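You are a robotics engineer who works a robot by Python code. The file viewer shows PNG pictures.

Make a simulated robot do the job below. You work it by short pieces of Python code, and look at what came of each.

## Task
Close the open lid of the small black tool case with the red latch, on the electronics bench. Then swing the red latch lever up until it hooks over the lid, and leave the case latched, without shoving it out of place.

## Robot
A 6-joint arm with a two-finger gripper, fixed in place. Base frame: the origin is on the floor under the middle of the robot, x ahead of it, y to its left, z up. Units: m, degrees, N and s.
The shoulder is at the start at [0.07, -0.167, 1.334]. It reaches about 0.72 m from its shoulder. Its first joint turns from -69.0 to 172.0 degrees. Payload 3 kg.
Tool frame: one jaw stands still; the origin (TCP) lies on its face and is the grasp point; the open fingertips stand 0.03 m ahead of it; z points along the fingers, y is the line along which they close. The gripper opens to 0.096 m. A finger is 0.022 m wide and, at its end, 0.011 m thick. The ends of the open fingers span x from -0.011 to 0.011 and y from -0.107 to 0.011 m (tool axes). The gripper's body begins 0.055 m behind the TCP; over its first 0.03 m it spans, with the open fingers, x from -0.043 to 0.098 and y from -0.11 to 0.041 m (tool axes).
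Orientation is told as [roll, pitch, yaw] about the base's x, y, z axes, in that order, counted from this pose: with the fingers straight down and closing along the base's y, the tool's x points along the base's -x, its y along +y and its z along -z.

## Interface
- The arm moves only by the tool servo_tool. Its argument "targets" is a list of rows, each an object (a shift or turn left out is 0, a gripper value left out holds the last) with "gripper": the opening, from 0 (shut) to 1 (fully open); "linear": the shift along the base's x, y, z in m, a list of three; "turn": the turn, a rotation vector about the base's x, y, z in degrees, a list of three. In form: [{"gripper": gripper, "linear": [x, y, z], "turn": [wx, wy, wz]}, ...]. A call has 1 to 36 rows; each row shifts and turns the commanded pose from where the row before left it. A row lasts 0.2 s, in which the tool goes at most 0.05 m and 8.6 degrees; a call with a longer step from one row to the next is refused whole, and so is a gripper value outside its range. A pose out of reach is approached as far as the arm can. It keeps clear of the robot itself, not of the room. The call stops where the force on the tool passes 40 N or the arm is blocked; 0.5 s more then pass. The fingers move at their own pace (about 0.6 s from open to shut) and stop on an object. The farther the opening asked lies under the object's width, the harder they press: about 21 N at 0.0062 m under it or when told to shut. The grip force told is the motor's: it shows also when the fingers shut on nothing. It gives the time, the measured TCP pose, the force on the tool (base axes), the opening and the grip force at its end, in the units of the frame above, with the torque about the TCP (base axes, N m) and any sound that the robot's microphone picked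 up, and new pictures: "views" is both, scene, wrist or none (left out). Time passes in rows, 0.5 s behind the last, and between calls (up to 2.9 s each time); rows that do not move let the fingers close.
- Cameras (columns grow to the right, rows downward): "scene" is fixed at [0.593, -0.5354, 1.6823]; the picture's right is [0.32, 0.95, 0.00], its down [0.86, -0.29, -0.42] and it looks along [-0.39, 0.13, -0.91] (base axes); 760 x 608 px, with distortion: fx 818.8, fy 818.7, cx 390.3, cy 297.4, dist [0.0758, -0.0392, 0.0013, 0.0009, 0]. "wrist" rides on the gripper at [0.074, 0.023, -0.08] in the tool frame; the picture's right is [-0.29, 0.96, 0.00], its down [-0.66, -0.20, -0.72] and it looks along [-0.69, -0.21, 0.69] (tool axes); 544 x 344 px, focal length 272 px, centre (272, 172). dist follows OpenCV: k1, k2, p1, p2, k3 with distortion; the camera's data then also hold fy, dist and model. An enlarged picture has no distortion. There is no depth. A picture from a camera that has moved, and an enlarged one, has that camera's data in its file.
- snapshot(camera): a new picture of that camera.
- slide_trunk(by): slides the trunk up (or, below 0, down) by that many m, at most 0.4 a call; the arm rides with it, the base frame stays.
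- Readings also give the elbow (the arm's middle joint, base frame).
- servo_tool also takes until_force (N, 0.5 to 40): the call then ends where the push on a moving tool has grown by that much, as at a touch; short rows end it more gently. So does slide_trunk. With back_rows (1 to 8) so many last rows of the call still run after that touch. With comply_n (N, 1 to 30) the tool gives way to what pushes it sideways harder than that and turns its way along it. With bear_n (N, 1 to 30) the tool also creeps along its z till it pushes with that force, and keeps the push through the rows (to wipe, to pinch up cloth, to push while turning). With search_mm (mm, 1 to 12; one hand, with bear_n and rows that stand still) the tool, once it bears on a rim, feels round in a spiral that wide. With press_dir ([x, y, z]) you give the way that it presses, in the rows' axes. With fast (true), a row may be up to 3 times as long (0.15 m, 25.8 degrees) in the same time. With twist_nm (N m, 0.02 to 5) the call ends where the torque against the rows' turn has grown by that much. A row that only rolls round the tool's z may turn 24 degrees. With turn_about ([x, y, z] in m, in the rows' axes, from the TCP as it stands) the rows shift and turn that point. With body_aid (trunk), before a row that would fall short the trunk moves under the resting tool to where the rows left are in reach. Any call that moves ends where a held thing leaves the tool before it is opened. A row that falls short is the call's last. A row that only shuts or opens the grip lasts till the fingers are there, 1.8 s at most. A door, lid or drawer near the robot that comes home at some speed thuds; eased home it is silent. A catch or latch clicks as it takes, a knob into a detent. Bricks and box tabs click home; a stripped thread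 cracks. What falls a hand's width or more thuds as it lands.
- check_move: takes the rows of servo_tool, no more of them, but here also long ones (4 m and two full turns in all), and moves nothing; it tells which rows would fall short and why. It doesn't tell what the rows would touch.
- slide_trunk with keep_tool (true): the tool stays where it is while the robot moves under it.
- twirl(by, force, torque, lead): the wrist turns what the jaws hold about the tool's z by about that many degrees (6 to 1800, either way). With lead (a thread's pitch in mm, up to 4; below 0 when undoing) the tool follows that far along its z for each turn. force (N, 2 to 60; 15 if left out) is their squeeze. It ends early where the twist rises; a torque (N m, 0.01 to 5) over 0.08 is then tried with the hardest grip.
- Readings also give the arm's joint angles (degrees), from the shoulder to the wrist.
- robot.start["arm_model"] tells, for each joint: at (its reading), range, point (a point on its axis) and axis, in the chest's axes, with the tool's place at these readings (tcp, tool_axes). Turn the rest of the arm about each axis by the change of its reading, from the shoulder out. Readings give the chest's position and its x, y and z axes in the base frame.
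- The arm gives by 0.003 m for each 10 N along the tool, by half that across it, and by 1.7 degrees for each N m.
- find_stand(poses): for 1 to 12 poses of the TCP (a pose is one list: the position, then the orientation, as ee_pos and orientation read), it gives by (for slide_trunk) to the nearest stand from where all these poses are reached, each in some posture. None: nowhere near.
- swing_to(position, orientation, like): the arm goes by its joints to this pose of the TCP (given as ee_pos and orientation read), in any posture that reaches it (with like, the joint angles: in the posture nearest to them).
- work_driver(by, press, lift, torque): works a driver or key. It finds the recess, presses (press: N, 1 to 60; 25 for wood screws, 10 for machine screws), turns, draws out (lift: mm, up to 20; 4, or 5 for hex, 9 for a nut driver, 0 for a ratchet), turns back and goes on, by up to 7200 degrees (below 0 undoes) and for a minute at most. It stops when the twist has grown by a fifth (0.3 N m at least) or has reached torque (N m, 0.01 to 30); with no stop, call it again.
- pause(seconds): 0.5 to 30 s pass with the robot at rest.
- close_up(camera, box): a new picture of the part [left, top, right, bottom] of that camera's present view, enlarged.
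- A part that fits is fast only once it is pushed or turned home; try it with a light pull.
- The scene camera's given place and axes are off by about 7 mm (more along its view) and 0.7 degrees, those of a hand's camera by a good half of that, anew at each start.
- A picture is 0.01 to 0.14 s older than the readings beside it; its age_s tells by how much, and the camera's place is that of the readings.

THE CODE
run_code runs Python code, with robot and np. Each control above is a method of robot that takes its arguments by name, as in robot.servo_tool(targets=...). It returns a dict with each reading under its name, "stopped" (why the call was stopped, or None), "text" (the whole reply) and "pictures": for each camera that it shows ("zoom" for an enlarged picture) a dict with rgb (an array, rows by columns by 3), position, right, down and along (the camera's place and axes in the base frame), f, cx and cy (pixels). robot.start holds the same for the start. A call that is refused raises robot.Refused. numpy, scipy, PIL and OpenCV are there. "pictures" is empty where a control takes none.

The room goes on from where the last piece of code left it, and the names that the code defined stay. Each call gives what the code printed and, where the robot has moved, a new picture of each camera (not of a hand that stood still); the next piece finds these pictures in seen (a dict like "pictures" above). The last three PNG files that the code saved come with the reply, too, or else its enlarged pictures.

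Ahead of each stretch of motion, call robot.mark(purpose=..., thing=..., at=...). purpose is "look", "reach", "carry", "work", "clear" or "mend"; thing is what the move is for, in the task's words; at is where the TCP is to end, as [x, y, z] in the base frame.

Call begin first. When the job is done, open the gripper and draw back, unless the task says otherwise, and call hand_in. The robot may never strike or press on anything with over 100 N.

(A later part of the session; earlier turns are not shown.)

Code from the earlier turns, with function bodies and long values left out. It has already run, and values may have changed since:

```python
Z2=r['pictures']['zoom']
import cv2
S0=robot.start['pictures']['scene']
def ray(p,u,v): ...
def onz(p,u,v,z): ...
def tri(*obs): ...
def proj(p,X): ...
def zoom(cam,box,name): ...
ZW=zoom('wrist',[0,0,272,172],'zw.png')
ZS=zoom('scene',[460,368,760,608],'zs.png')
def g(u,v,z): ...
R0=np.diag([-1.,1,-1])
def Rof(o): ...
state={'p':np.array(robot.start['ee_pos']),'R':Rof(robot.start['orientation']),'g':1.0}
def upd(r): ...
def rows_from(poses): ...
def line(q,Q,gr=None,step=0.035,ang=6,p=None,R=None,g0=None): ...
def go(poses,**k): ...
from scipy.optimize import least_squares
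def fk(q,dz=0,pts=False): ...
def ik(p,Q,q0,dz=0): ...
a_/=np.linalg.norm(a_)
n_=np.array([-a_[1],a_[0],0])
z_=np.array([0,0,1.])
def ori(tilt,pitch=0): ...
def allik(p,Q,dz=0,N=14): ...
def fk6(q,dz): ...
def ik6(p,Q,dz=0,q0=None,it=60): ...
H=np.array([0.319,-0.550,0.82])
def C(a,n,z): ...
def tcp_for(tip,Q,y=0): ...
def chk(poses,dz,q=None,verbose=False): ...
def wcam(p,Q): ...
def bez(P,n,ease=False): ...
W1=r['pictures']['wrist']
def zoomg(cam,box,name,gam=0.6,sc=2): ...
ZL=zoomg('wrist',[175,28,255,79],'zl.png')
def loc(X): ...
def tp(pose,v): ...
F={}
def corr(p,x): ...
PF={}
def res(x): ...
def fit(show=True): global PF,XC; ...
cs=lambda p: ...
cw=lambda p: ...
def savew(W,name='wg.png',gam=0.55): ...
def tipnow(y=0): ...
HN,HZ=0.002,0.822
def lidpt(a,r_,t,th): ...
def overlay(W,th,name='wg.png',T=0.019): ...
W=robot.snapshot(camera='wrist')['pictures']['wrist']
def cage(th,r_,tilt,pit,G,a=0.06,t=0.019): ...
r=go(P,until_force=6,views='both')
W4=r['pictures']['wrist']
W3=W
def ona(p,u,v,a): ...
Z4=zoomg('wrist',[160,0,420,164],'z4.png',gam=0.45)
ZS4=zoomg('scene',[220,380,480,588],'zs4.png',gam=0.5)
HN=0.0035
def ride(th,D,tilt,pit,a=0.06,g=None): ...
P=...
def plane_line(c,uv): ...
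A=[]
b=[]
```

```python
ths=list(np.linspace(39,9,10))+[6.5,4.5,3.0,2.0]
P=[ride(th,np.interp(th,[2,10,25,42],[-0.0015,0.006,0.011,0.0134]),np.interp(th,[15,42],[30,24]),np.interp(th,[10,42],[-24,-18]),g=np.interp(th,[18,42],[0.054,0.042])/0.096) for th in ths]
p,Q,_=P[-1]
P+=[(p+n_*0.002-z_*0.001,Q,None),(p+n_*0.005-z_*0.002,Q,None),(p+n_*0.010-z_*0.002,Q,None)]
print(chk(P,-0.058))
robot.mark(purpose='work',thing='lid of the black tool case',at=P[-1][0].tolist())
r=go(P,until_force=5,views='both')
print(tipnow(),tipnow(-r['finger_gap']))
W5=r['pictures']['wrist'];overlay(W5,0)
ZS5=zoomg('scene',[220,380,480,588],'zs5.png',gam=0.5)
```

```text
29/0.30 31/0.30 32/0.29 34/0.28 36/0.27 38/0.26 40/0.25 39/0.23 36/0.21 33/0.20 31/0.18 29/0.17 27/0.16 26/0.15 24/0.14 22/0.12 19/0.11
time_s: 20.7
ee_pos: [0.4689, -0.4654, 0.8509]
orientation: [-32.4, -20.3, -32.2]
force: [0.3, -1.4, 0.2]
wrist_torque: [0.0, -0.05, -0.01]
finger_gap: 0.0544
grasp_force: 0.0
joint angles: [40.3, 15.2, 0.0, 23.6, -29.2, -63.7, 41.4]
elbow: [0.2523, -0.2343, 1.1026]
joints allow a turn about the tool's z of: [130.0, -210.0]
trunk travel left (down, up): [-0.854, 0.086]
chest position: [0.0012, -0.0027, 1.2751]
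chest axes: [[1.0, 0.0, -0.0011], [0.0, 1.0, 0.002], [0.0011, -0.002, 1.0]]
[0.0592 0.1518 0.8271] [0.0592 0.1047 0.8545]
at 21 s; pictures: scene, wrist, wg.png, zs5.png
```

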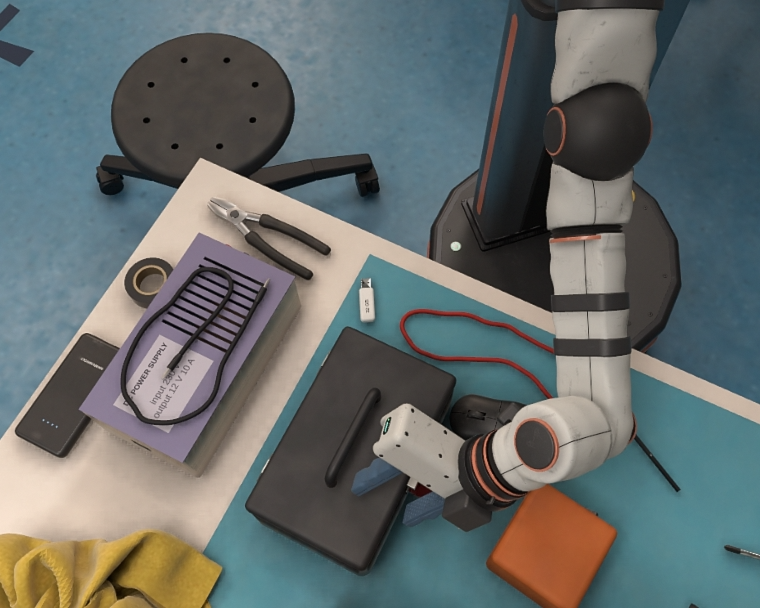

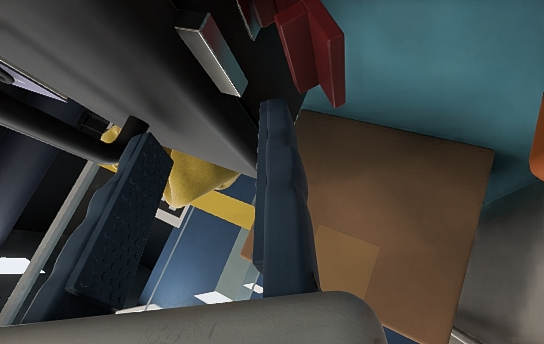

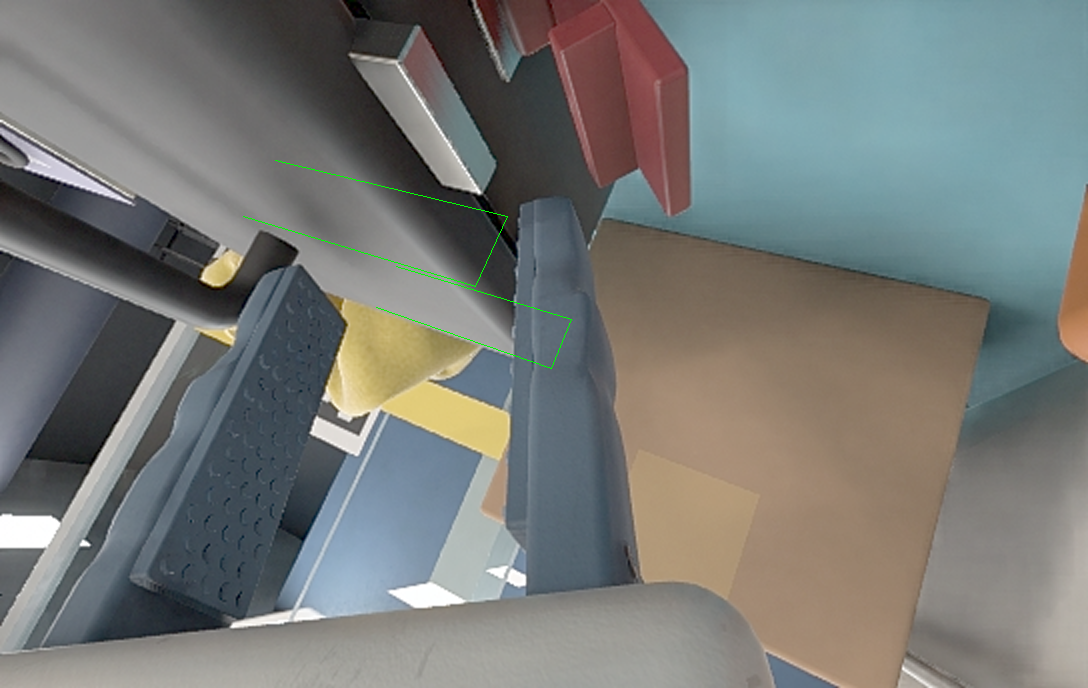

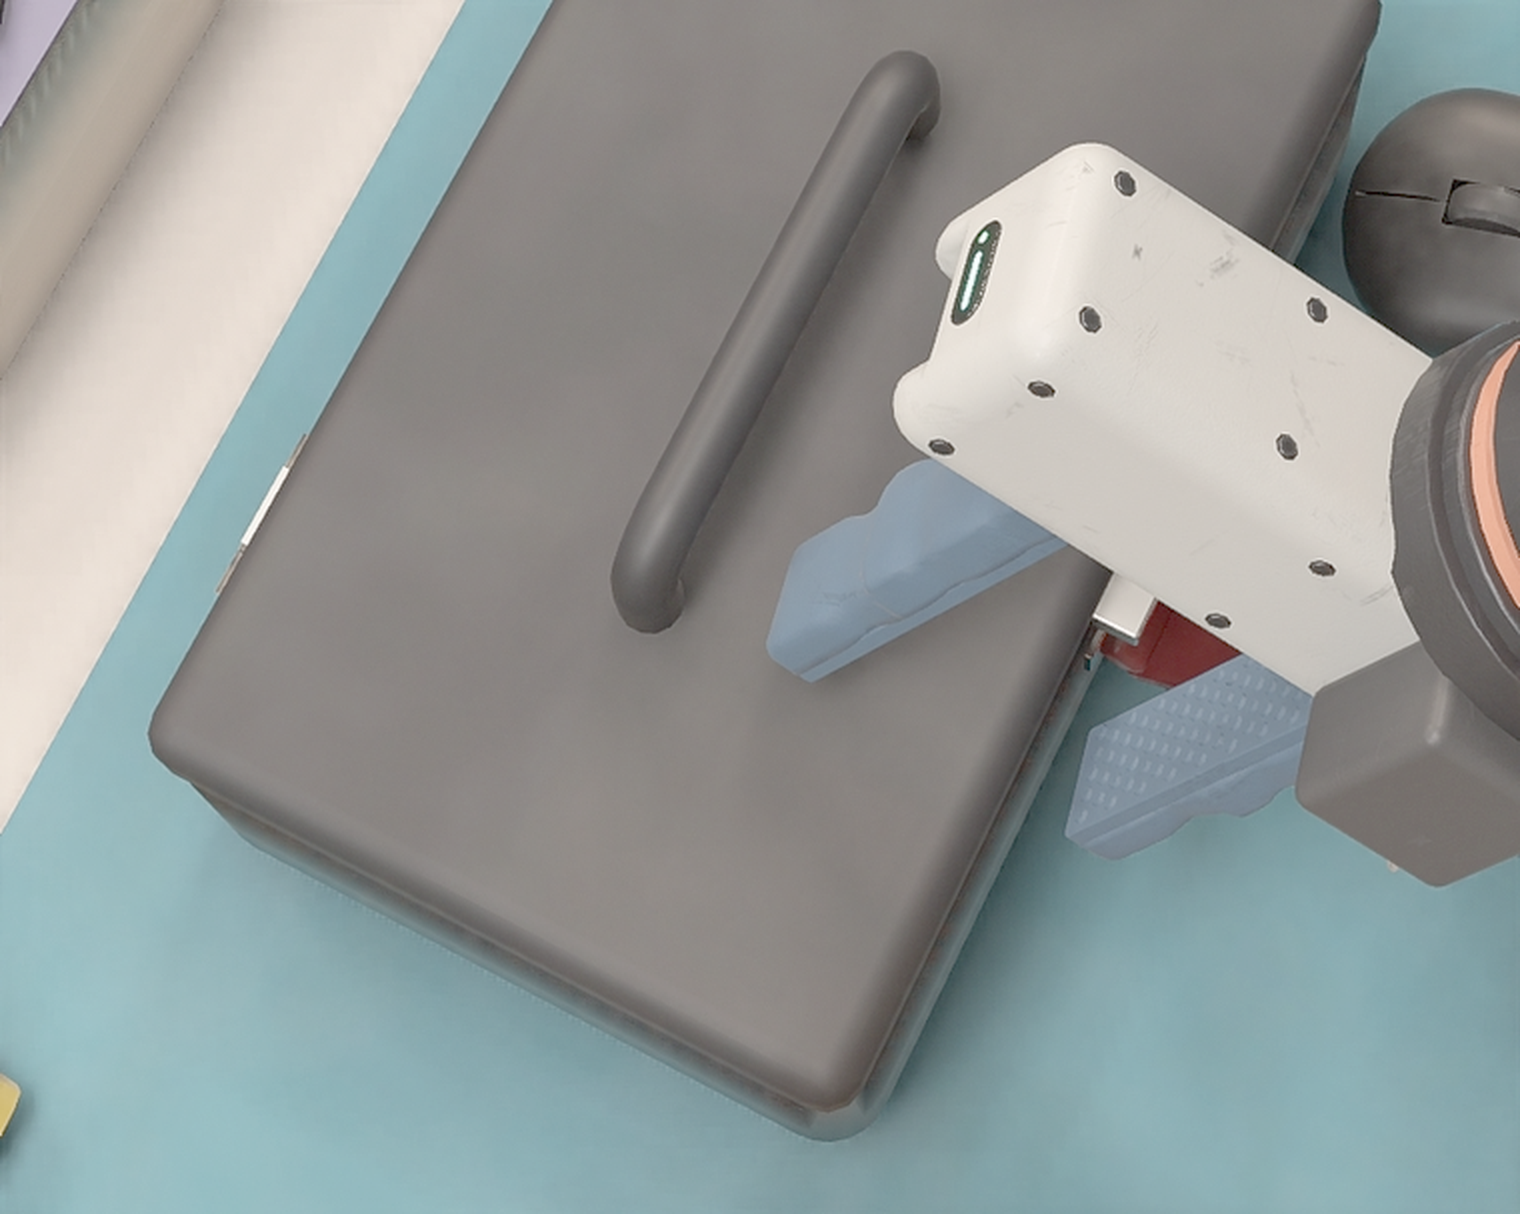

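```python
Z5=zoomg('wrist',[160,0,360,126],'z5.png',gam=0.5)
ZS5b=zoomg('scene',[300,500,400,580],'zs5b.png',gam=0.5,sc=1)
pose5=(state['p'].copy(),state['R'])
for k in PF:
    if k.split()[0] in('plate','tip','tipo','hook'): print(k,proj(cw(Z5),PF[k]))
```

```text
plate near top [[ 274.807 -297.19 ]]
plate far top [[494.5532 204.5723]]
tip near [[898.8674 212.865 ]]
tip far [[940.8457 581.3707]]
tipo near [[977.7366 165.2191]]
tipo far [[999.1471 547.308 ]]
hook near [[631.9888 118.9804]]
hook far [[751.8567 494.8773]]
at 21 s; pictures: z5.png, zs5b.png
```

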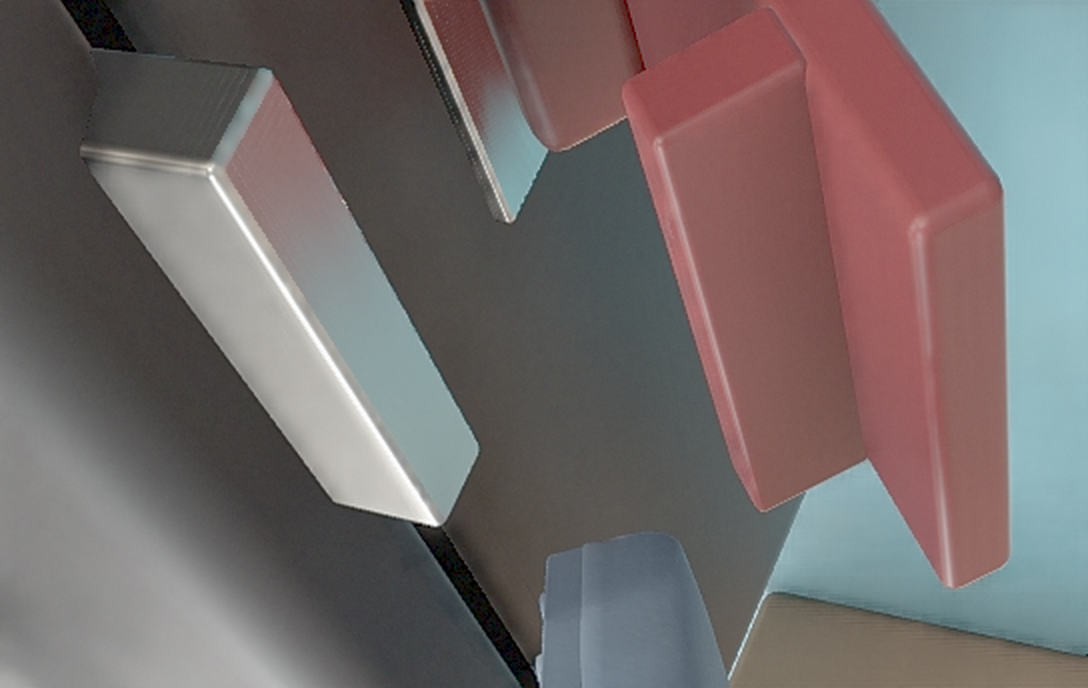

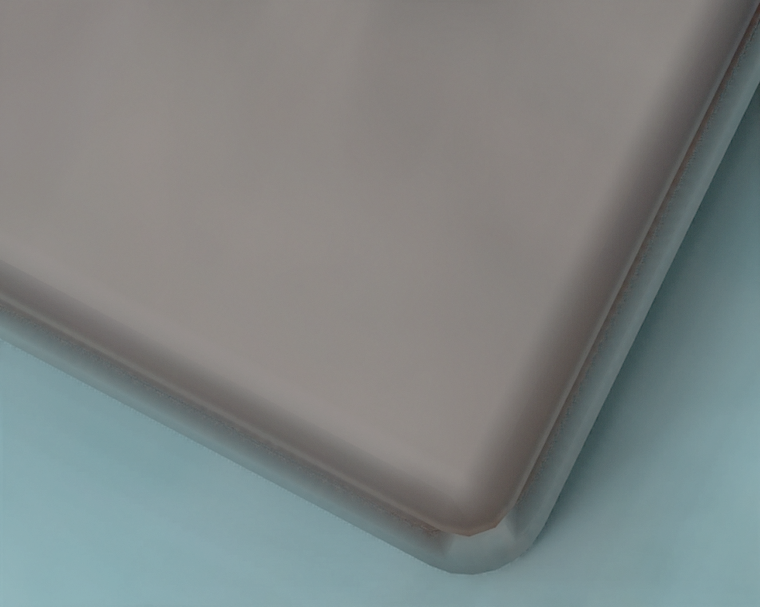

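```python
for k,uv in [('plate far top',(508,220)),('tip near',(920,225)),('tip far',(950,586)),('tipo near',(1002,185)),('tipo far',(1008,562)),('hook near',(657,143)),('hook far',(762,511))]:
    F[k]=F[k][:2]+[('w',Z5,uv)]
F['hook low near']=[('s',Z2,(463,237)),('w',ZL,(549,290)),('w',Z5,(622,90))]
fit(False)
for k in PF:
    if k.split()[0] in('plate','tip','tipo','hook','keep','kn1','kn3'): print(k,loc(PF[k]))
an=loc(PF['tip near'])[0]-0.0005;af=loc(PF['tip far'])[0]+0.0005
kn_=loc(PF['keep in near'])[0];kf=loc(PF['keep in far'])[0]
for nm,uv,a in [('keeper low near',(268,72),kn_),('keeper top near',(212,171),kn_),('keeper low far',(478,450),kf),('keeper top far',(440,525),kf),('keeper base top',(82,152),kn_)]:
    print(nm,loc(ona(cw(Z5),*uv,a)))
for nm,uv in [('lever base out',(397,118)),('lever base in',(366,143)),('block a',(299,196)),('block b',(325,225)),('block c',(395,170)),('block d',(360,152)),('hook root low',(612,233))]:
    print(nm,loc(ona(cw(ZL),*uv,an)))
print('plate bottom',loc(ona(cw(ZL),283,131,loc(PF['plate near top'])[0])))
def onn(p,u,v,n):
    o,d=ray(p,u,v);return o+d*(n-(o-H)@n_)/(d@n_)
print('seam',loc(onn(cw(Z5),75,25,0.1415)),loc(onn(cw(Z5),120,25,0.1415)),loc(onn(cw(Z5),464,600,0.1415)),loc(onn(cw(Z5),490,600,0.1415)))
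print('tip check',proj(cw(Z5),tp(pose5,[0.011,0,0.03])))
for s,w in [((208,292),(135,82)),((395,415),(308,165)),((80,485),(115,203))]: print('orange',loc(tri((cs(ZS),*s),(cw(ZW),*w))[0]))
print('orange',loc(tri((cs(ZS),80,485),(cw(W5),535,172),(cw(W1),302,70))[0]))
```

```text
[ 0.0013 -0.0028 -0.0105 -0.0171 -0.01   -0.0071  0.0023 -0.0041  0.0079
 -0.0045 -0.0021  0.0009 -0.0007  0.0008 -0.0002] 25.953136040153954
plate near top [0.0006 0.1429 0.8033]
plate far top [0.0359 0.1428 0.8035]
tip near [0.0035 0.1865 0.828 ]
tip far [0.0323 0.1862 0.8279]
tipo near [0.0036 0.189  0.8254]
tipo far [0.0328 0.1887 0.8251]
hook near [0.0037 0.1728 0.8249]
hook far [0.033  0.1726 0.8249]
keep in near [ 0.0018 -0.0268  0.9673]
keep in far [ 0.0329 -0.0268  0.9677]
keep out near [ 0.0015 -0.0326  0.9665]
keep out far [ 0.0328 -0.033   0.9667]
kn1 [-0.0547  0.0012  0.8226]
kn3 [0.0749 0.0005 0.8237]
keep base near [ 0.0019 -0.0249  0.9556]
keep base far [ 0.0334 -0.0256  0.9553]
hook low near [0.0036 0.1701 0.8221]
keeper low near [0.0018 0.1525 0.8252]
keeper top near [0.0018 0.1523 0.8313]
keeper low far [0.0329 0.1516 0.8248]
keeper top far [0.0329 0.1514 0.8309]
keeper base top [0.0018 0.144  0.8312]
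lever base out [0.003  0.1526 0.7896]
lever base in [0.003 0.15  0.792]
block a [0.003  0.1445 0.7971]
block b [0.003  0.1478 0.8029]
block c [0.003  0.1536 0.7978]
block d [0.003  0.1496 0.7932]
hook root low [0.003  0.1753 0.8176]
plate bottom [0.0006 0.1433 0.7906]
seam [-0.0001  0.1415  0.8253] [0.002  0.1415 0.8229] [0.0553 0.1415 0.8258] [0.059  0.1415 0.8235]
tip check [[534.4856 554.483 ]]
orange [-0.0341  0.2641  0.8203]
orange [-0.0229  0.3536  0.8129]
orange [0.0599 0.2486 0.8172]
orange [0.06  0.251 0.819]
at 21 s; pictures: none, as the robot has not moved
```

```python
t0=tipnow()
B=bez([[*t0,30,-24],[0.059,0.195,0.821,22,-21],[0.052,0.203,0.815,20,-19],[0.021,0.190,0.814,20,-18]],8)
P=[(tcp_for(C(*b[:3]),ori(b[3],b[4])),ori(b[3],b[4]),None) for b in B]
print(np.array(B));print(chk(P,-0.058))
robot.mark(purpose='reach',thing='red latch lever',at=P[-1][0].tolist())
r=go(P,views='both')
print(tipnow(),tipnow(-r['finger_gap']))
Z6=zoomg('wrist',[130,20,370,172],'z6.png',gam=0.55)
```

```text
[[  0.0587   0.1663   0.8249  27.2734 -22.9219]
 [  0.0575   0.1778   0.8226  25.0625 -21.9375]
 [  0.0552   0.1863   0.8205  23.3203 -21.0469]
 [  0.0516   0.192    0.8186  22.     -20.25  ]
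 [  0.0467   0.195    0.817   21.0547 -19.5469]
 [  0.04     0.1956   0.8156  20.4375 -18.9375]
 [  0.0315   0.1939   0.8146  20.1016 -18.4219]
 [  0.021    0.19     0.814   20.     -18.    ]]
17/0.09 13/0.06 10/0.04 12/0.05 18/0.09 25/0.14 33/0.19 37/0.24
time_s: 22.8
ee_pos: [0.4743, -0.4143, 0.8504]
orientation: [-23.5, -18.0, -36.1]
force: [11.2, -3.2, 22.1]
wrist_torque: [-1.06, 0.9, 0.73]
finger_gap: 0.0557
grasp_force: 3.8
joint angles: [33.2, 12.9, 0.0, 42.3, -19.1, -73.6, 38.0]
elbow: [0.2333, -0.227, 1.0754]
joints allow a turn about the tool's z of: [130.0, -210.0]
trunk travel left (down, up): [-0.854, 0.086]
chest position: [0.0009, -0.0004, 1.2775]
chest axes: [[1.0, 0.0008, -0.0005], [-0.0008, 1.0, -0.0002], [0.0005, 0.0002, 1.0]]
[0.0252 0.1951 0.8242] [0.026  0.1436 0.8454]
at 23 s; pictures: scene, wrist, z6.png
```

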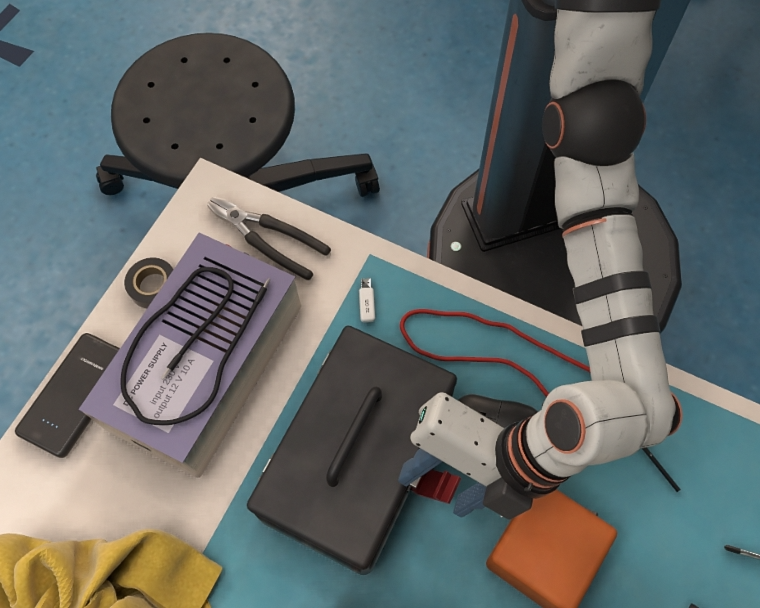

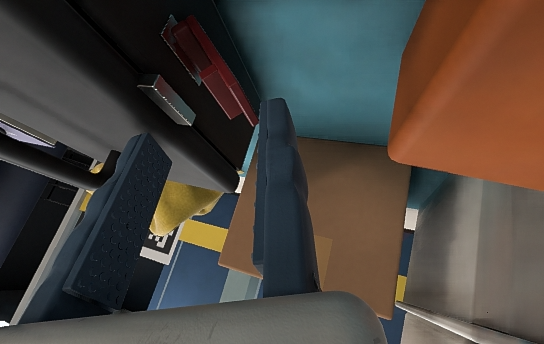

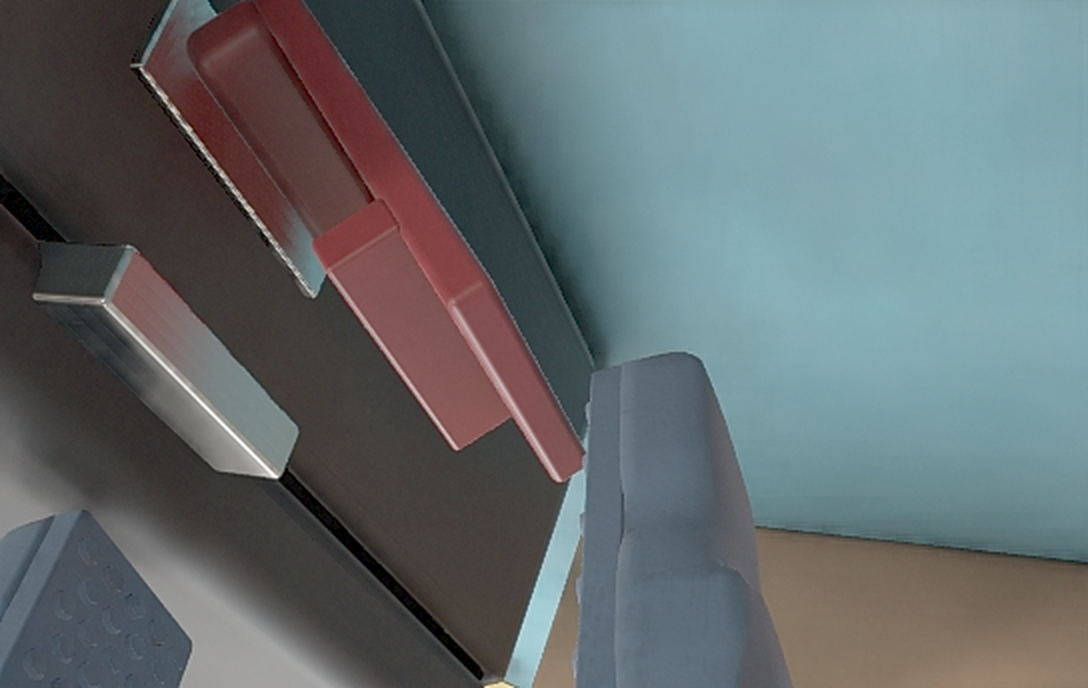

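```python
tipv=state['R'].as_matrix()@R0@np.array([0,0,0.03])
robot.mark(purpose='mend',thing='red latch lever',at=(state['p']+[0.001,0.001,-0.004]).tolist())
rows=[{'linear':(z_*0.003+n_*0.001).tolist(),'turn':(-a_*4).tolist()},{'linear':(z_*0.003+n_*0.001).tolist(),'turn':(-a_*4).tolist()},{'turn':(-a_*1).tolist()},{'gripper':0.070/0.096}]
r=robot.servo_tool(targets=rows,turn_about=tipv.tolist(),views='both');upd(r);state['g']=0.070/0.096;print(r['text'])
print(tipnow(),tipnow(-r['finger_gap']))
Z7=zoomg('wrist',[130,20,370,172],'z7.png',gam=0.55)
```

```text
time_s: 23.8
ee_pos: [0.4727, -0.412, 0.8445]
orientation: [-30.5, -15.7, -35.6]
force: [0.2, -0.1, 0.3]
wrist_torque: [0.0, -0.01, 0.03]
finger_gap: 0.0697
grasp_force: 0.0
joint angles: [41.7, 10.2, 0.0, 24.1, -27.9, -71.1, 43.2]
elbow: [0.2622, -0.2141, 1.1015]
joints allow a turn about the tool's z of: [130.0, -210.0]
trunk travel left (down, up): [-0.854, 0.086]
chest position: [0.0006, -0.0019, 1.2763]
chest axes: [[1.0, -0.0001, -0.001], [0.0001, 1.0, 0.0018], [0.001, -0.0018, 1.0]]
[0.0216 0.1923 0.8196] [0.0216 0.1315 0.8537]
at 24 s; pictures: scene, wrist, z7.png
```

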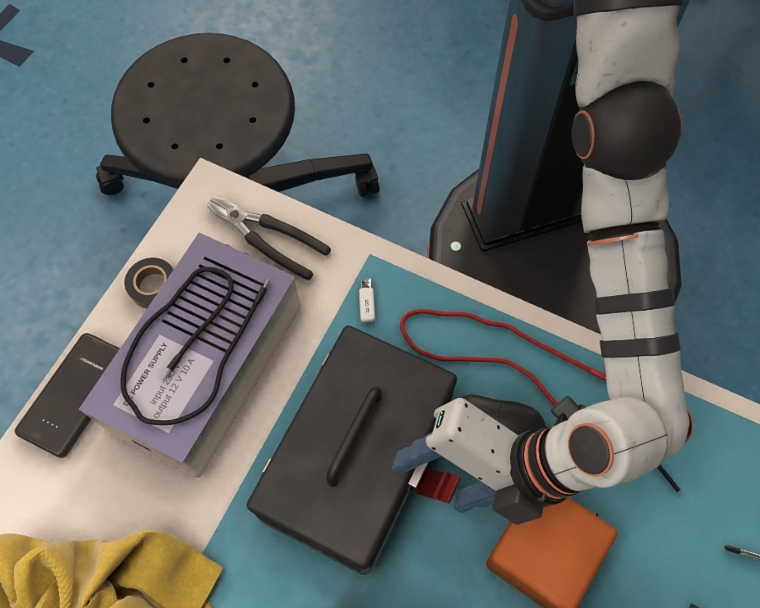

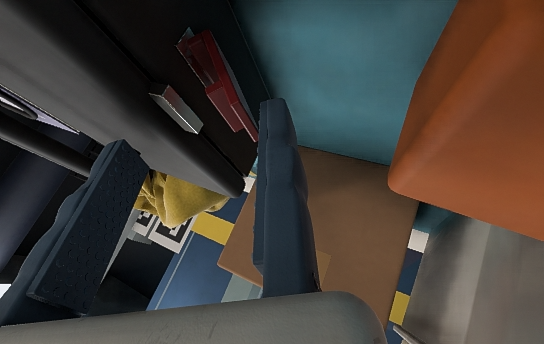

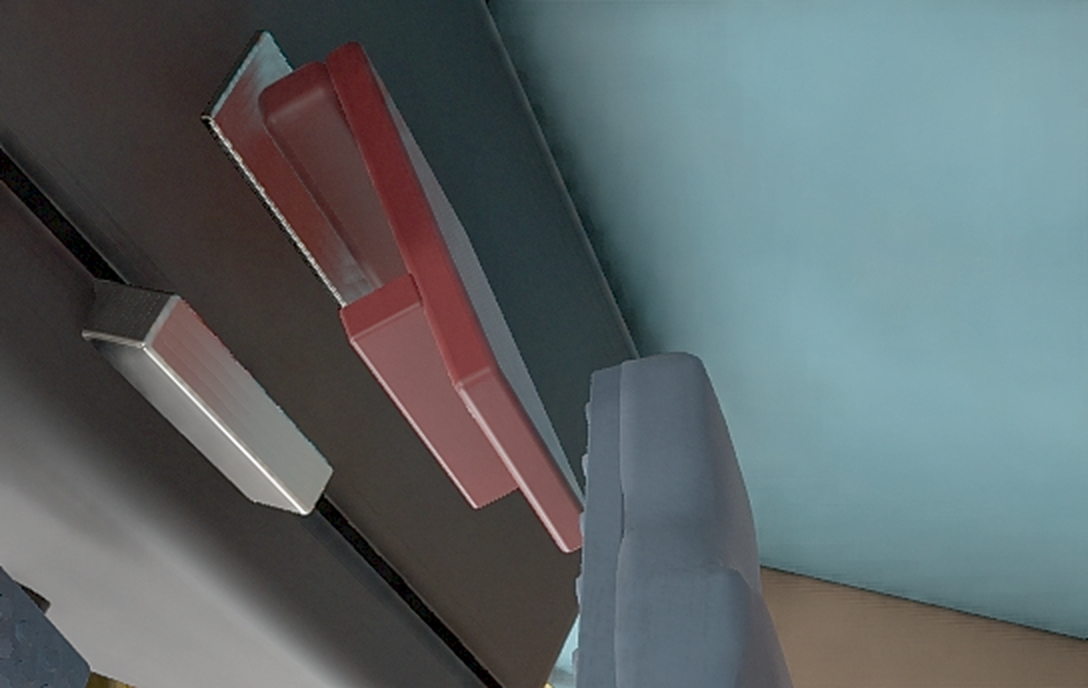

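```python
for nm,uv,a in [('tipo near',(497,367),0.0036),('tip near',(458,386),0.0035),('tip far',(565,550),0.0323),('hook low near',(340,308),0.0036),('hook near',(352,341),0.0037),('hook far',(476,507),0.033),('keeper top near',(146,346),kn_),('keeper top far',(306,514),kf),('plate near top',(209,119),0.0006),('plate bottom',(266,31),0.0006),('base out',(357,42),0.003),('block a',(259,97),0.003),('block d',(318,62),0.003)]:
    print(nm,loc(ona(cw(Z7),*uv,a)))
PV=np.array([0.148,0.798])
def lever_pose(lam,tilt,D,G,pit=-18,a=0.021):
    l=np.radians(lam);t=np.radians(tilt)
    u=np.array([np.sin(l),np.cos(l)]);w=np.array([np.cos(l),-np.sin(l)]);up=np.array([np.sin(t),np.cos(t)])
    T=PV+0.0477*u+0.0085*w;e=0.011*np.sin(np.radians(-pit))
    tip=T-D*up if lam>=tilt else T-(D+e)*u+e*up
    Q=ori(tilt,pit);return tcp_for(C(a,*tip),Q),Q,G/0.096
lams=np.linspace(46,6,11)
P=[lever_pose(l,np.interp(l,[6,46],[20,29]),np.interp(l,[6,46],[0.004,0.006]),np.interp(l,[10,38],[0.052,0.070])) for l in lams]
for l,(p,Q,gq) in zip(lams,P):
    print(l,loc(tp((p,Q),[0,0,0.03])),'moving low corner',loc(tp((p,Q),[0.011,-gq*0.096,0.03])),'outer',loc(tp((p,Q),[0.011,-gq*0.096-0.011,0.03])))
print(chk(P,-0.058))
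```

```text
tipo near [0.0036 0.1874 0.8235]
tip near [0.0035 0.1846 0.8262]
tip far [0.0323 0.1845 0.8265]
hook low near [0.0036 0.1676 0.8202]
hook near [0.0037 0.1709 0.8235]
hook far [0.033  0.1709 0.8237]
keeper top near [0.0018 0.1497 0.8295]
keeper top far [0.0329 0.1493 0.8298]
plate near top [0.0006 0.1409 0.8018]
plate bottom [0.0006 0.141  0.789 ]
base out [0.003  0.1511 0.7872]
block a [0.003  0.1425 0.7959]
block d [0.003  0.1476 0.7904]
46.0 [0.021  0.1853 0.8198] moving low corner [0.0105 0.1224 0.8507] outer [0.0105 0.1128 0.8561]
42.0 [0.021  0.1835 0.8226] moving low corner [0.0105 0.1202 0.8526] outer [0.0105 0.1104 0.8578]
38.0 [0.021  0.1815 0.8254] moving low corner [0.0105 0.1177 0.8543] outer [0.0105 0.1079 0.8594]
34.0 [0.021  0.1793 0.828 ] moving low corner [0.0105 0.1174 0.8548] outer [0.0105 0.1075 0.8597]
30.0 [0.021  0.177  0.8304] moving low corner [0.0105 0.1169 0.8551] outer [0.0105 0.107  0.8598]
26.0 [0.021  0.1745 0.8326] moving low corner [0.0105 0.1164 0.8553] outer [0.0105 0.1064 0.8599]
22.0 [0.021  0.172  0.8346] moving low corner [0.0105 0.116  0.8553] outer [0.0105 0.1059 0.8598]
18.0 [0.021  0.1697 0.8363] moving low corner [0.0105 0.1156 0.8552] outer [0.0105 0.1055 0.8594]
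14.0 [0.021  0.1672 0.8378] moving low corner [0.0105 0.1152 0.8549] outer [0.0105 0.105  0.859 ]
10.0 [0.021  0.1645 0.8392] moving low corner [0.0105 0.1148 0.8546] outer [0.0105 0.1045 0.8585]
6.0 [0.021  0.1618 0.8404] moving low corner [0.0105 0.1118 0.855 ] outer [0.0105 0.1015 0.8587]
25/0.15 30/0.18 34/0.20 36/0.23 37/0.25 37/0.27 36/0.28 35/0.30 35/0.31 34/0.32 34/0.33
at 24 s; pictures: none, as the robot has not moved
```

```python
PV=np.array([0.1465,0.797])
lams=[46,41,36,31,26,21,16,12,8,5,2,0,-2]
P=[lever_pose(l,np.interp(l,[0,46],[18,29]),np.interp(l,[6,46],[0.004,0.006]),np.interp(l,[16,41],[0.052,0.070])) for l in lams]
p,Q,gq=P[-1];print(loc(tp((p,Q),[0,0,0.03])),loc(tp((p,Q),[0.011,-gq*0.096,0.03])))
robot.mark(purpose='work',thing='red latch lever',at=P[-1][0].tolist())
r=go(P,until_force=4,views='both')
print(r['stopped'],tipnow(),tipnow(-r['finger_gap']))
Z8=zoomg('wrist',[150,0,350,126],'z8.png',gam=0.55)
ZS8=zoomg('scene',[340,430,480,542],'zs8.png',gam=0.55,sc=1)
```

```text
[0.021  0.1546 0.8408] [0.0105 0.1041 0.8536]
time_s: 25.1
ee_pos: [0.4665, -0.4174, 0.8455]
orientation: [-29.4, -16.0, -35.9]
force: [0.0, 0.6, 0.0]
wrist_torque: [0.0, -0.02, -0.01]
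finger_gap: 0.0669
grasp_force: 0.2
joint angles: [37.3, 11.4, 0.0, 32.3, -25.1, -73.4, 41.0]
elbow: [0.2455, -0.2188, 1.0855]
joints allow a turn about the tool's z of: [130.0, -210.0]
trunk travel left (down, up): [-0.853, 0.087]
chest position: [0.0008, -0.002, 1.2764]
chest axes: [[1.0, -0.0001, -0.0011], [0.0001, 1.0, 0.0018], [0.0011, -0.0018, 1.0]]
stopped in row 3: the force on the tool changed by as much as was asked; the commanded pose now lies on the row's line, as far along as the tool got
stopped in row 3: the force on the tool changed by as much as was asked; the commanded pose now lies on the row's line, as far along as the tool got [0.021  0.1845 0.8204] [0.021  0.1256 0.8519]
at 25 s; pictures: scene, wrist, z8.png, zs8.png
```

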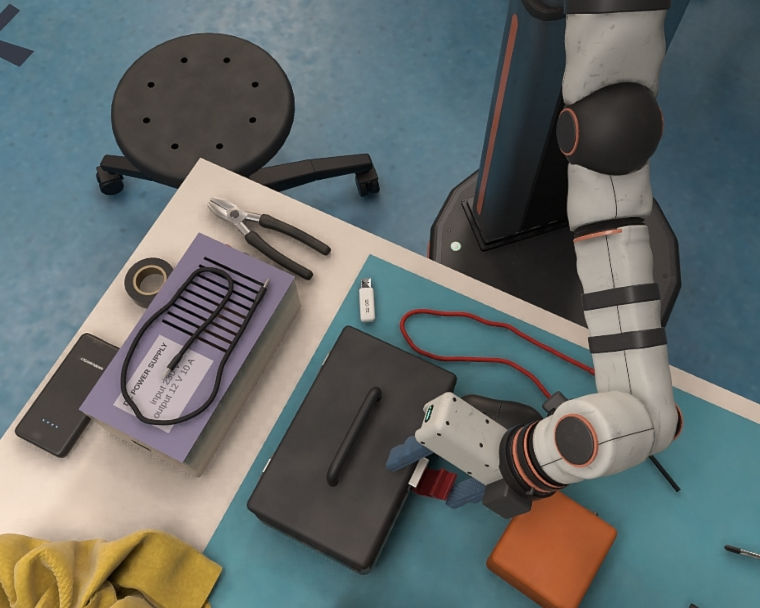

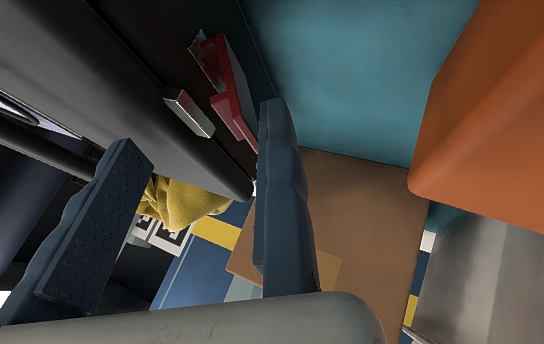

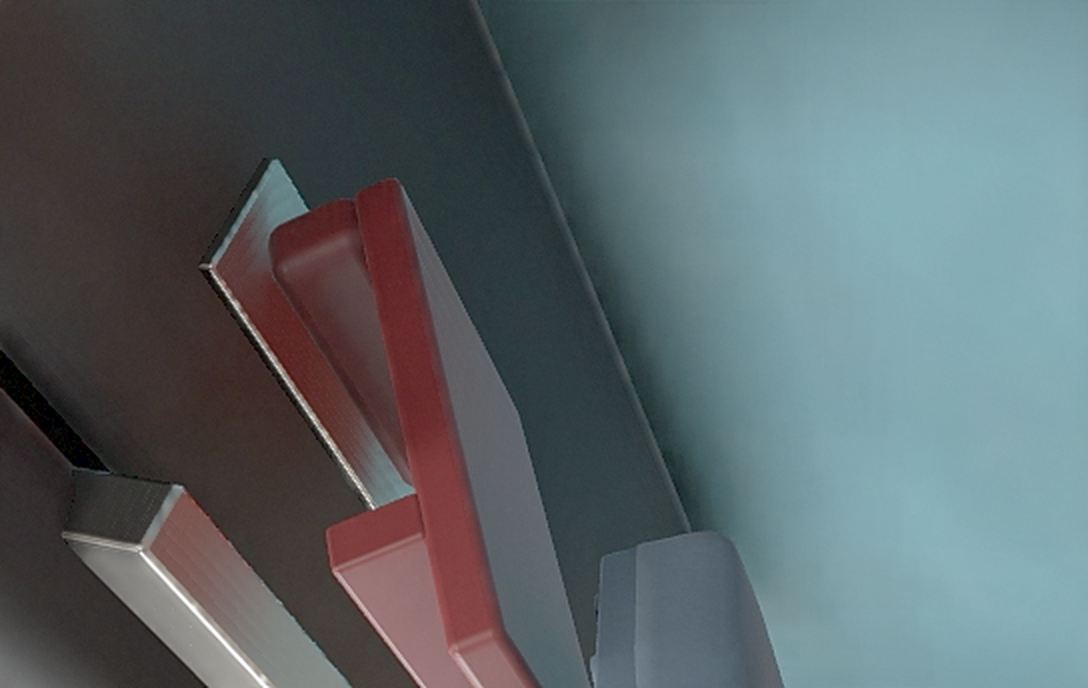

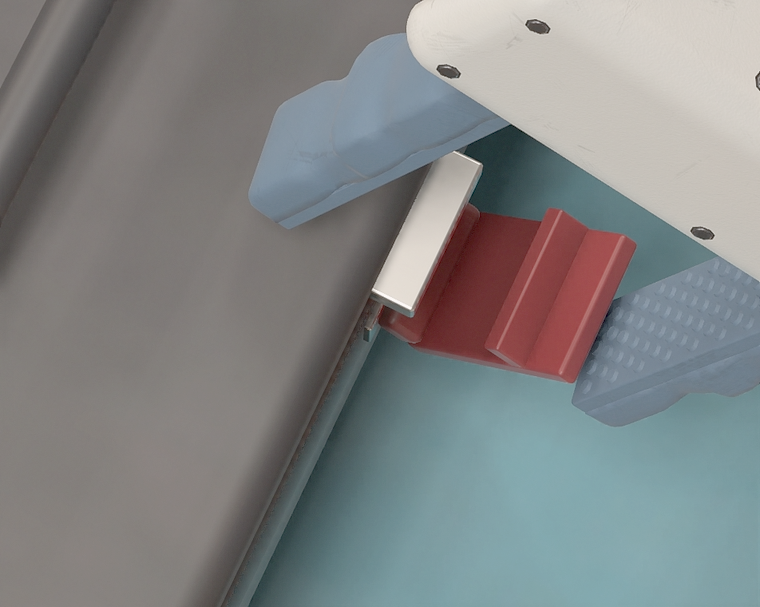

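```python
for nm,uv,a in [('tipo near',(502,632),0.0036),('tip near',(455,652),0.0035),('hook low near',(327,527),0.0036),('hook near',(336,571),0.0037),('keeper top near',(141,548),kn_),('plate near top',(208,266),0.0006),('plate bottom',(274,159),0.0006),('base out',(398,179),0.003)]:
    print(nm,loc(ona(cw(Z8),*uv,a)))
SA=seen['scene']
def shift(A,Bp,box):
    x0,y0,x1,y1=box;f=lambda s:cv2.cvtColor(s['rgb'],cv2.COLOR_RGB2GRAY)[y0:y1,x0:x1].astype(np.float32)
    M=np.eye(2,3,dtype=np.float32);cc,M=cv2.findTransformECC(f(A),f(Bp),M,cv2.MOTION_TRANSLATION);return M[:,2]
print(shift(S0,SA,(335,565,385,590)))
```

```text
tipo near [0.0036 0.1829 0.8282]
tip near [0.0035 0.18   0.8306]
hook low near [0.0036 0.1637 0.822 ]
hook near [0.0037 0.1665 0.8257]
keeper top near [0.0018 0.1494 0.8279]
plate near top [0.0006 0.1406 0.8001]
plate bottom [0.0006 0.1407 0.7875]
base out [0.003  0.1525 0.7865]
[ 0.7985 -2.788 ]
at 25 s; pictures: none, as the robot has not moved
```

```python
PV=np.array([0.1465,0.796])
def lp(l): return lever_pose(l,np.interp(l,[0,46],[18,29]),np.interp(l,[6,40],[0.005,0.008]),np.interp(l,[16,38],[0.056,0.067]))
P=[lp(l) for l in [34,30,26,22,19]]
print([loc(tp((p,Q),[0,0,0.03])) for p,Q,_ in P])
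robot.mark(purpose='work',thing='red latch lever',at=P[-1][0].tolist())
r=go(P,until_force=10,views='both')
print(r['stopped'],tipnow(),tipnow(-r['finger_gap']))
print('case shift px',shift(SA,r['pictures']['scene'],(235,480,300,545)),shift(SA,r['pictures']['scene'],(325,322,385,350)))
Z9=zoomg('wrist',[150,20,350,146],'z9.png',gam=0.55)
ZS9=zoomg('scene',[340,430,480,542],'zs9.png',gam=0.55,sc=1)
```

```text
[array([0.021 , 0.1769, 0.8241]), array([0.021 , 0.1747, 0.8266]), array([0.021 , 0.1723, 0.829 ]), array([0.021 , 0.1699, 0.8311]), array([0.021 , 0.1683, 0.8324])]
time_s: 26.6
ee_pos: [0.452, -0.429, 0.8565]
orientation: [-22.8, -16.4, -37.7]
force: [0.9, 0.5, 0.8]
wrist_torque: [-0.01, -0.03, -0.01]
finger_gap: 0.0577
grasp_force: 0.2
joint angles: [28.1, 15.8, 0.0, 51.7, -14.3, -79.2, 36.2]
elbow: [0.2128, -0.2381, 1.066]
joints allow a turn about the tool's z of: [130.0, -200.0]
trunk travel left (down, up): [-0.853, 0.087]
chest position: [0.0005, -0.0022, 1.2764]
chest axes: [[1.0, 0.0001, -0.0008], [-0.0001, 1.0, 0.002], [0.0008, -0.002, 1.0]]
None [0.0187 0.169  0.83  ] [0.0189 0.1154 0.8514]
case shift px [-0.0156 -0.009 ] [-0.0007 -0.0069]
at 27 s; pictures: scene, wrist, z9.png, zs9.png
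```

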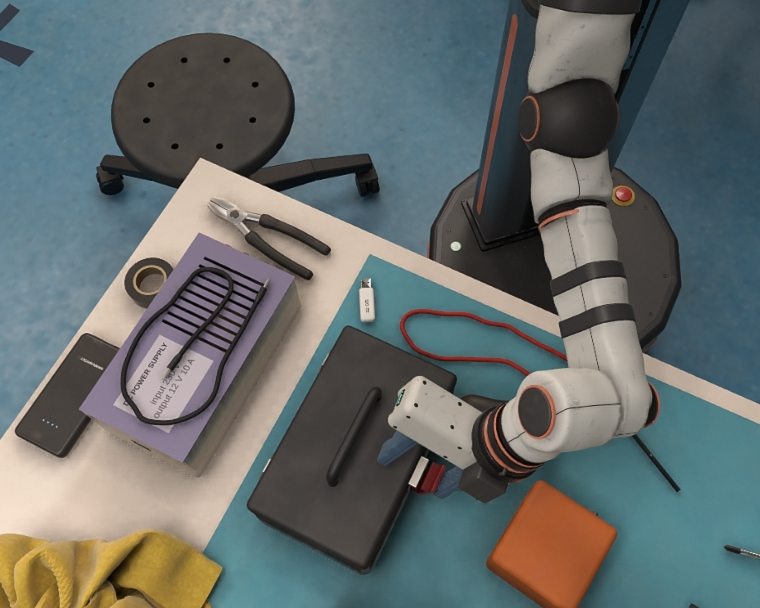

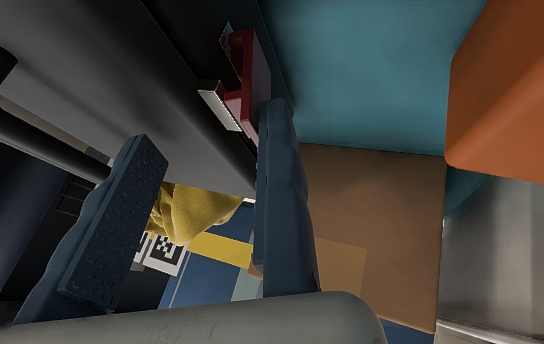

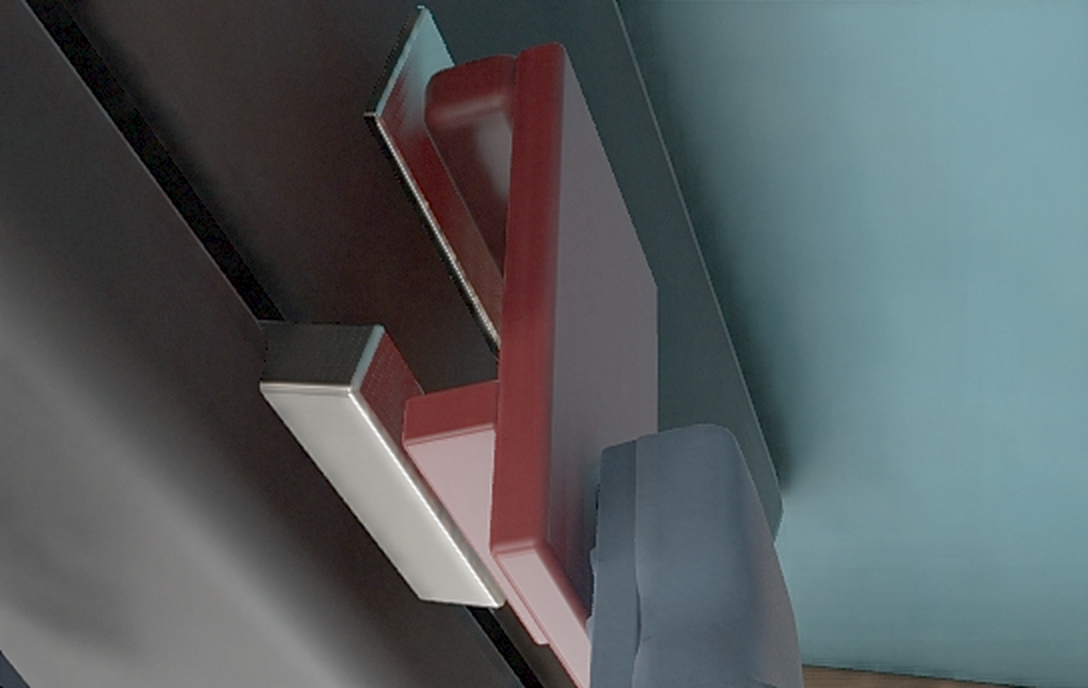

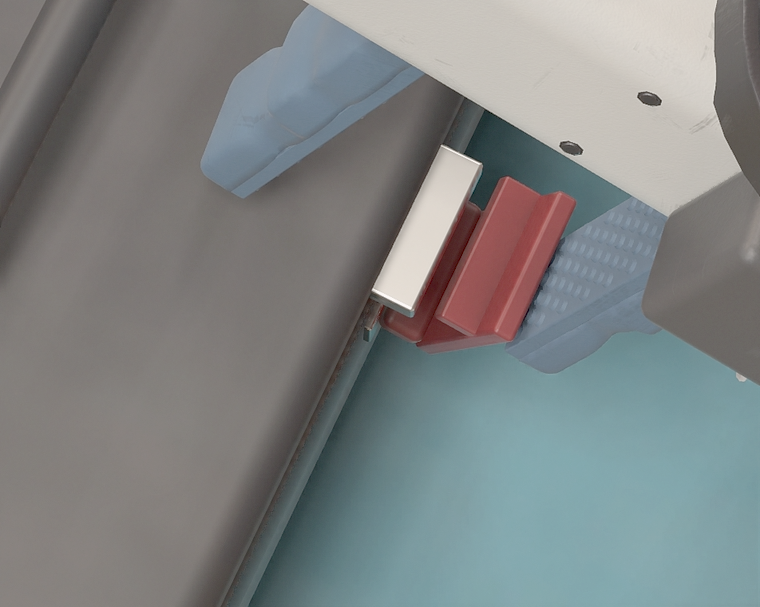

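```python
M={}
for nm,uv,a in [('tipo near',(543,541),0.0036),('tip near',(494,553),0.0035),('hook low near',(406,399),0.0036),('hook root low',(497,381),0.0036),('hook near',(405,445),0.0037),('keeper top near',(353,388),kn_),('plate near top',(373,117),0.0006),('base out',(562,43),0.003)]:
    M[nm]=loc(ona(cw(Z9),*uv,a));print(nm,M[nm])
d=M['tipo near']-M['base out'];lam=np.arctan2(d[1],d[2]);print(np.degrees(lam))
A=np.array([(0.0465,0.0217),(0.0267,0.0184),(0.0102,-0.0146)]);Bm=np.array([(M[k]-M['plate near top'])[1:] for k in('tipo near','hook low near','base out')])
rot=lambda t:np.array([[np.cos(t),-np.sin(t)],[np.sin(t),np.cos(t)]])
s=least_squares(lambda x:((A-x[:2])@rot(x[2]).T+x[:2]-Bm).ravel(),[0,0,0.4]);print(s.x)
pv=M['plate near top'][1:]+s.x[:2]
for l in (15,12,8,4,0,-3): print(l,[pv+rot(lam-np.radians(l))@(M[k][1:]-pv) for k in('hook low near','hook root low','tipo near')])
```

```text
tipo near [0.0036 0.1684 0.8398]
tip near [0.0035 0.1649 0.8412]
hook low near [0.0036 0.1522 0.8278]
hook root low [0.0036 0.1596 0.8257]
hook near [0.0037 0.1537 0.8321]
keeper top near [0.0018 0.1485 0.8285]
plate near top [0.0006 0.1398 0.8006]
base out [0.003  0.1536 0.7898]
16.49310346218827
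[ 0.0032 -0.0053  0.4962]
15 [array([0.1513, 0.8281]), array([0.1588, 0.8262]), array([0.1672, 0.8405])]
12 [array([0.1496, 0.8285]), array([0.1572, 0.8269]), array([0.1648, 0.8417])]
8 [array([0.1473, 0.8288]), array([0.155 , 0.8279]), array([0.1616, 0.8431])]
4 [array([0.1449, 0.8291]), array([0.1527, 0.8286]), array([0.1582, 0.8443])]
0 [array([0.1426, 0.8291]), array([0.1503, 0.8292]), array([0.1547, 0.8452])]
-3 [array([0.1408, 0.829 ]), array([0.1485, 0.8295]), array([0.1521, 0.8457])]
at 27 s; pictures: none, as the robot has not moved
```

```python
t0=tipnow()
steps=[(-0.002,0.0017),(-0.004,0.0032),(-0.006,0.0045),(-0.008,0.0056),(-0.0095,0.0063),(-0.011,0.0068),(-0.012,0.007),(-0.013,0.0072)]
Q=state['R'];P=[(state['p']+n_*dn+z_*dz,Q,None) for dn,dz in steps]
robot.mark(purpose='work',thing='red latch lever',at=P[-1][0].tolist())
r=go(P,until_force=14,views='both')
print(r['stopped'],tipnow(),tipnow(-r['finger_gap']))
print('case shift px',shift(SA,r['pictures']['scene'],(235,480,300,545)),shift(SA,r['pictures']['scene'],(325,322,385,350)))
Z10=zoomg('wrist',[170,20,370,146],'z10.png',gam=0.55)
ZS10=zoomg('scene',[340,430,480,542],'zs10.png',gam=0.55,sc=1)
```

```text
time_s: 28.5
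ee_pos: [0.4451, -0.4386, 0.8639]
orientation: [-22.7, -16.5, -37.8]
force: [2.8, 3.8, -1.5]
wrist_torque: [0.09, -0.06, 0.01]
finger_gap: 0.0577
grasp_force: 0.0
joint angles: [25.6, 17.8, 0.0, 56.5, -12.0, -81.3, 35.1]
elbow: [0.2016, -0.2496, 1.0618]
joints allow a turn about the tool's z of: [130.0, -200.0]
trunk travel left (down, up): [-0.853, 0.087]
chest position: [0.0024, -0.0034, 1.2767]
chest axes: [[1.0, 0.0003, -0.0014], [-0.0003, 1.0, 0.0018], [0.0014, -0.0018, 1.0]]
heard: click
None [0.0205 0.1573 0.8374] [0.0206 0.1037 0.8587]
case shift px [-1.3469 -0.4987] [-1.4466 -0.6894]
at 28 s; pictures: scene, wrist, z10.png, zs10.png
```

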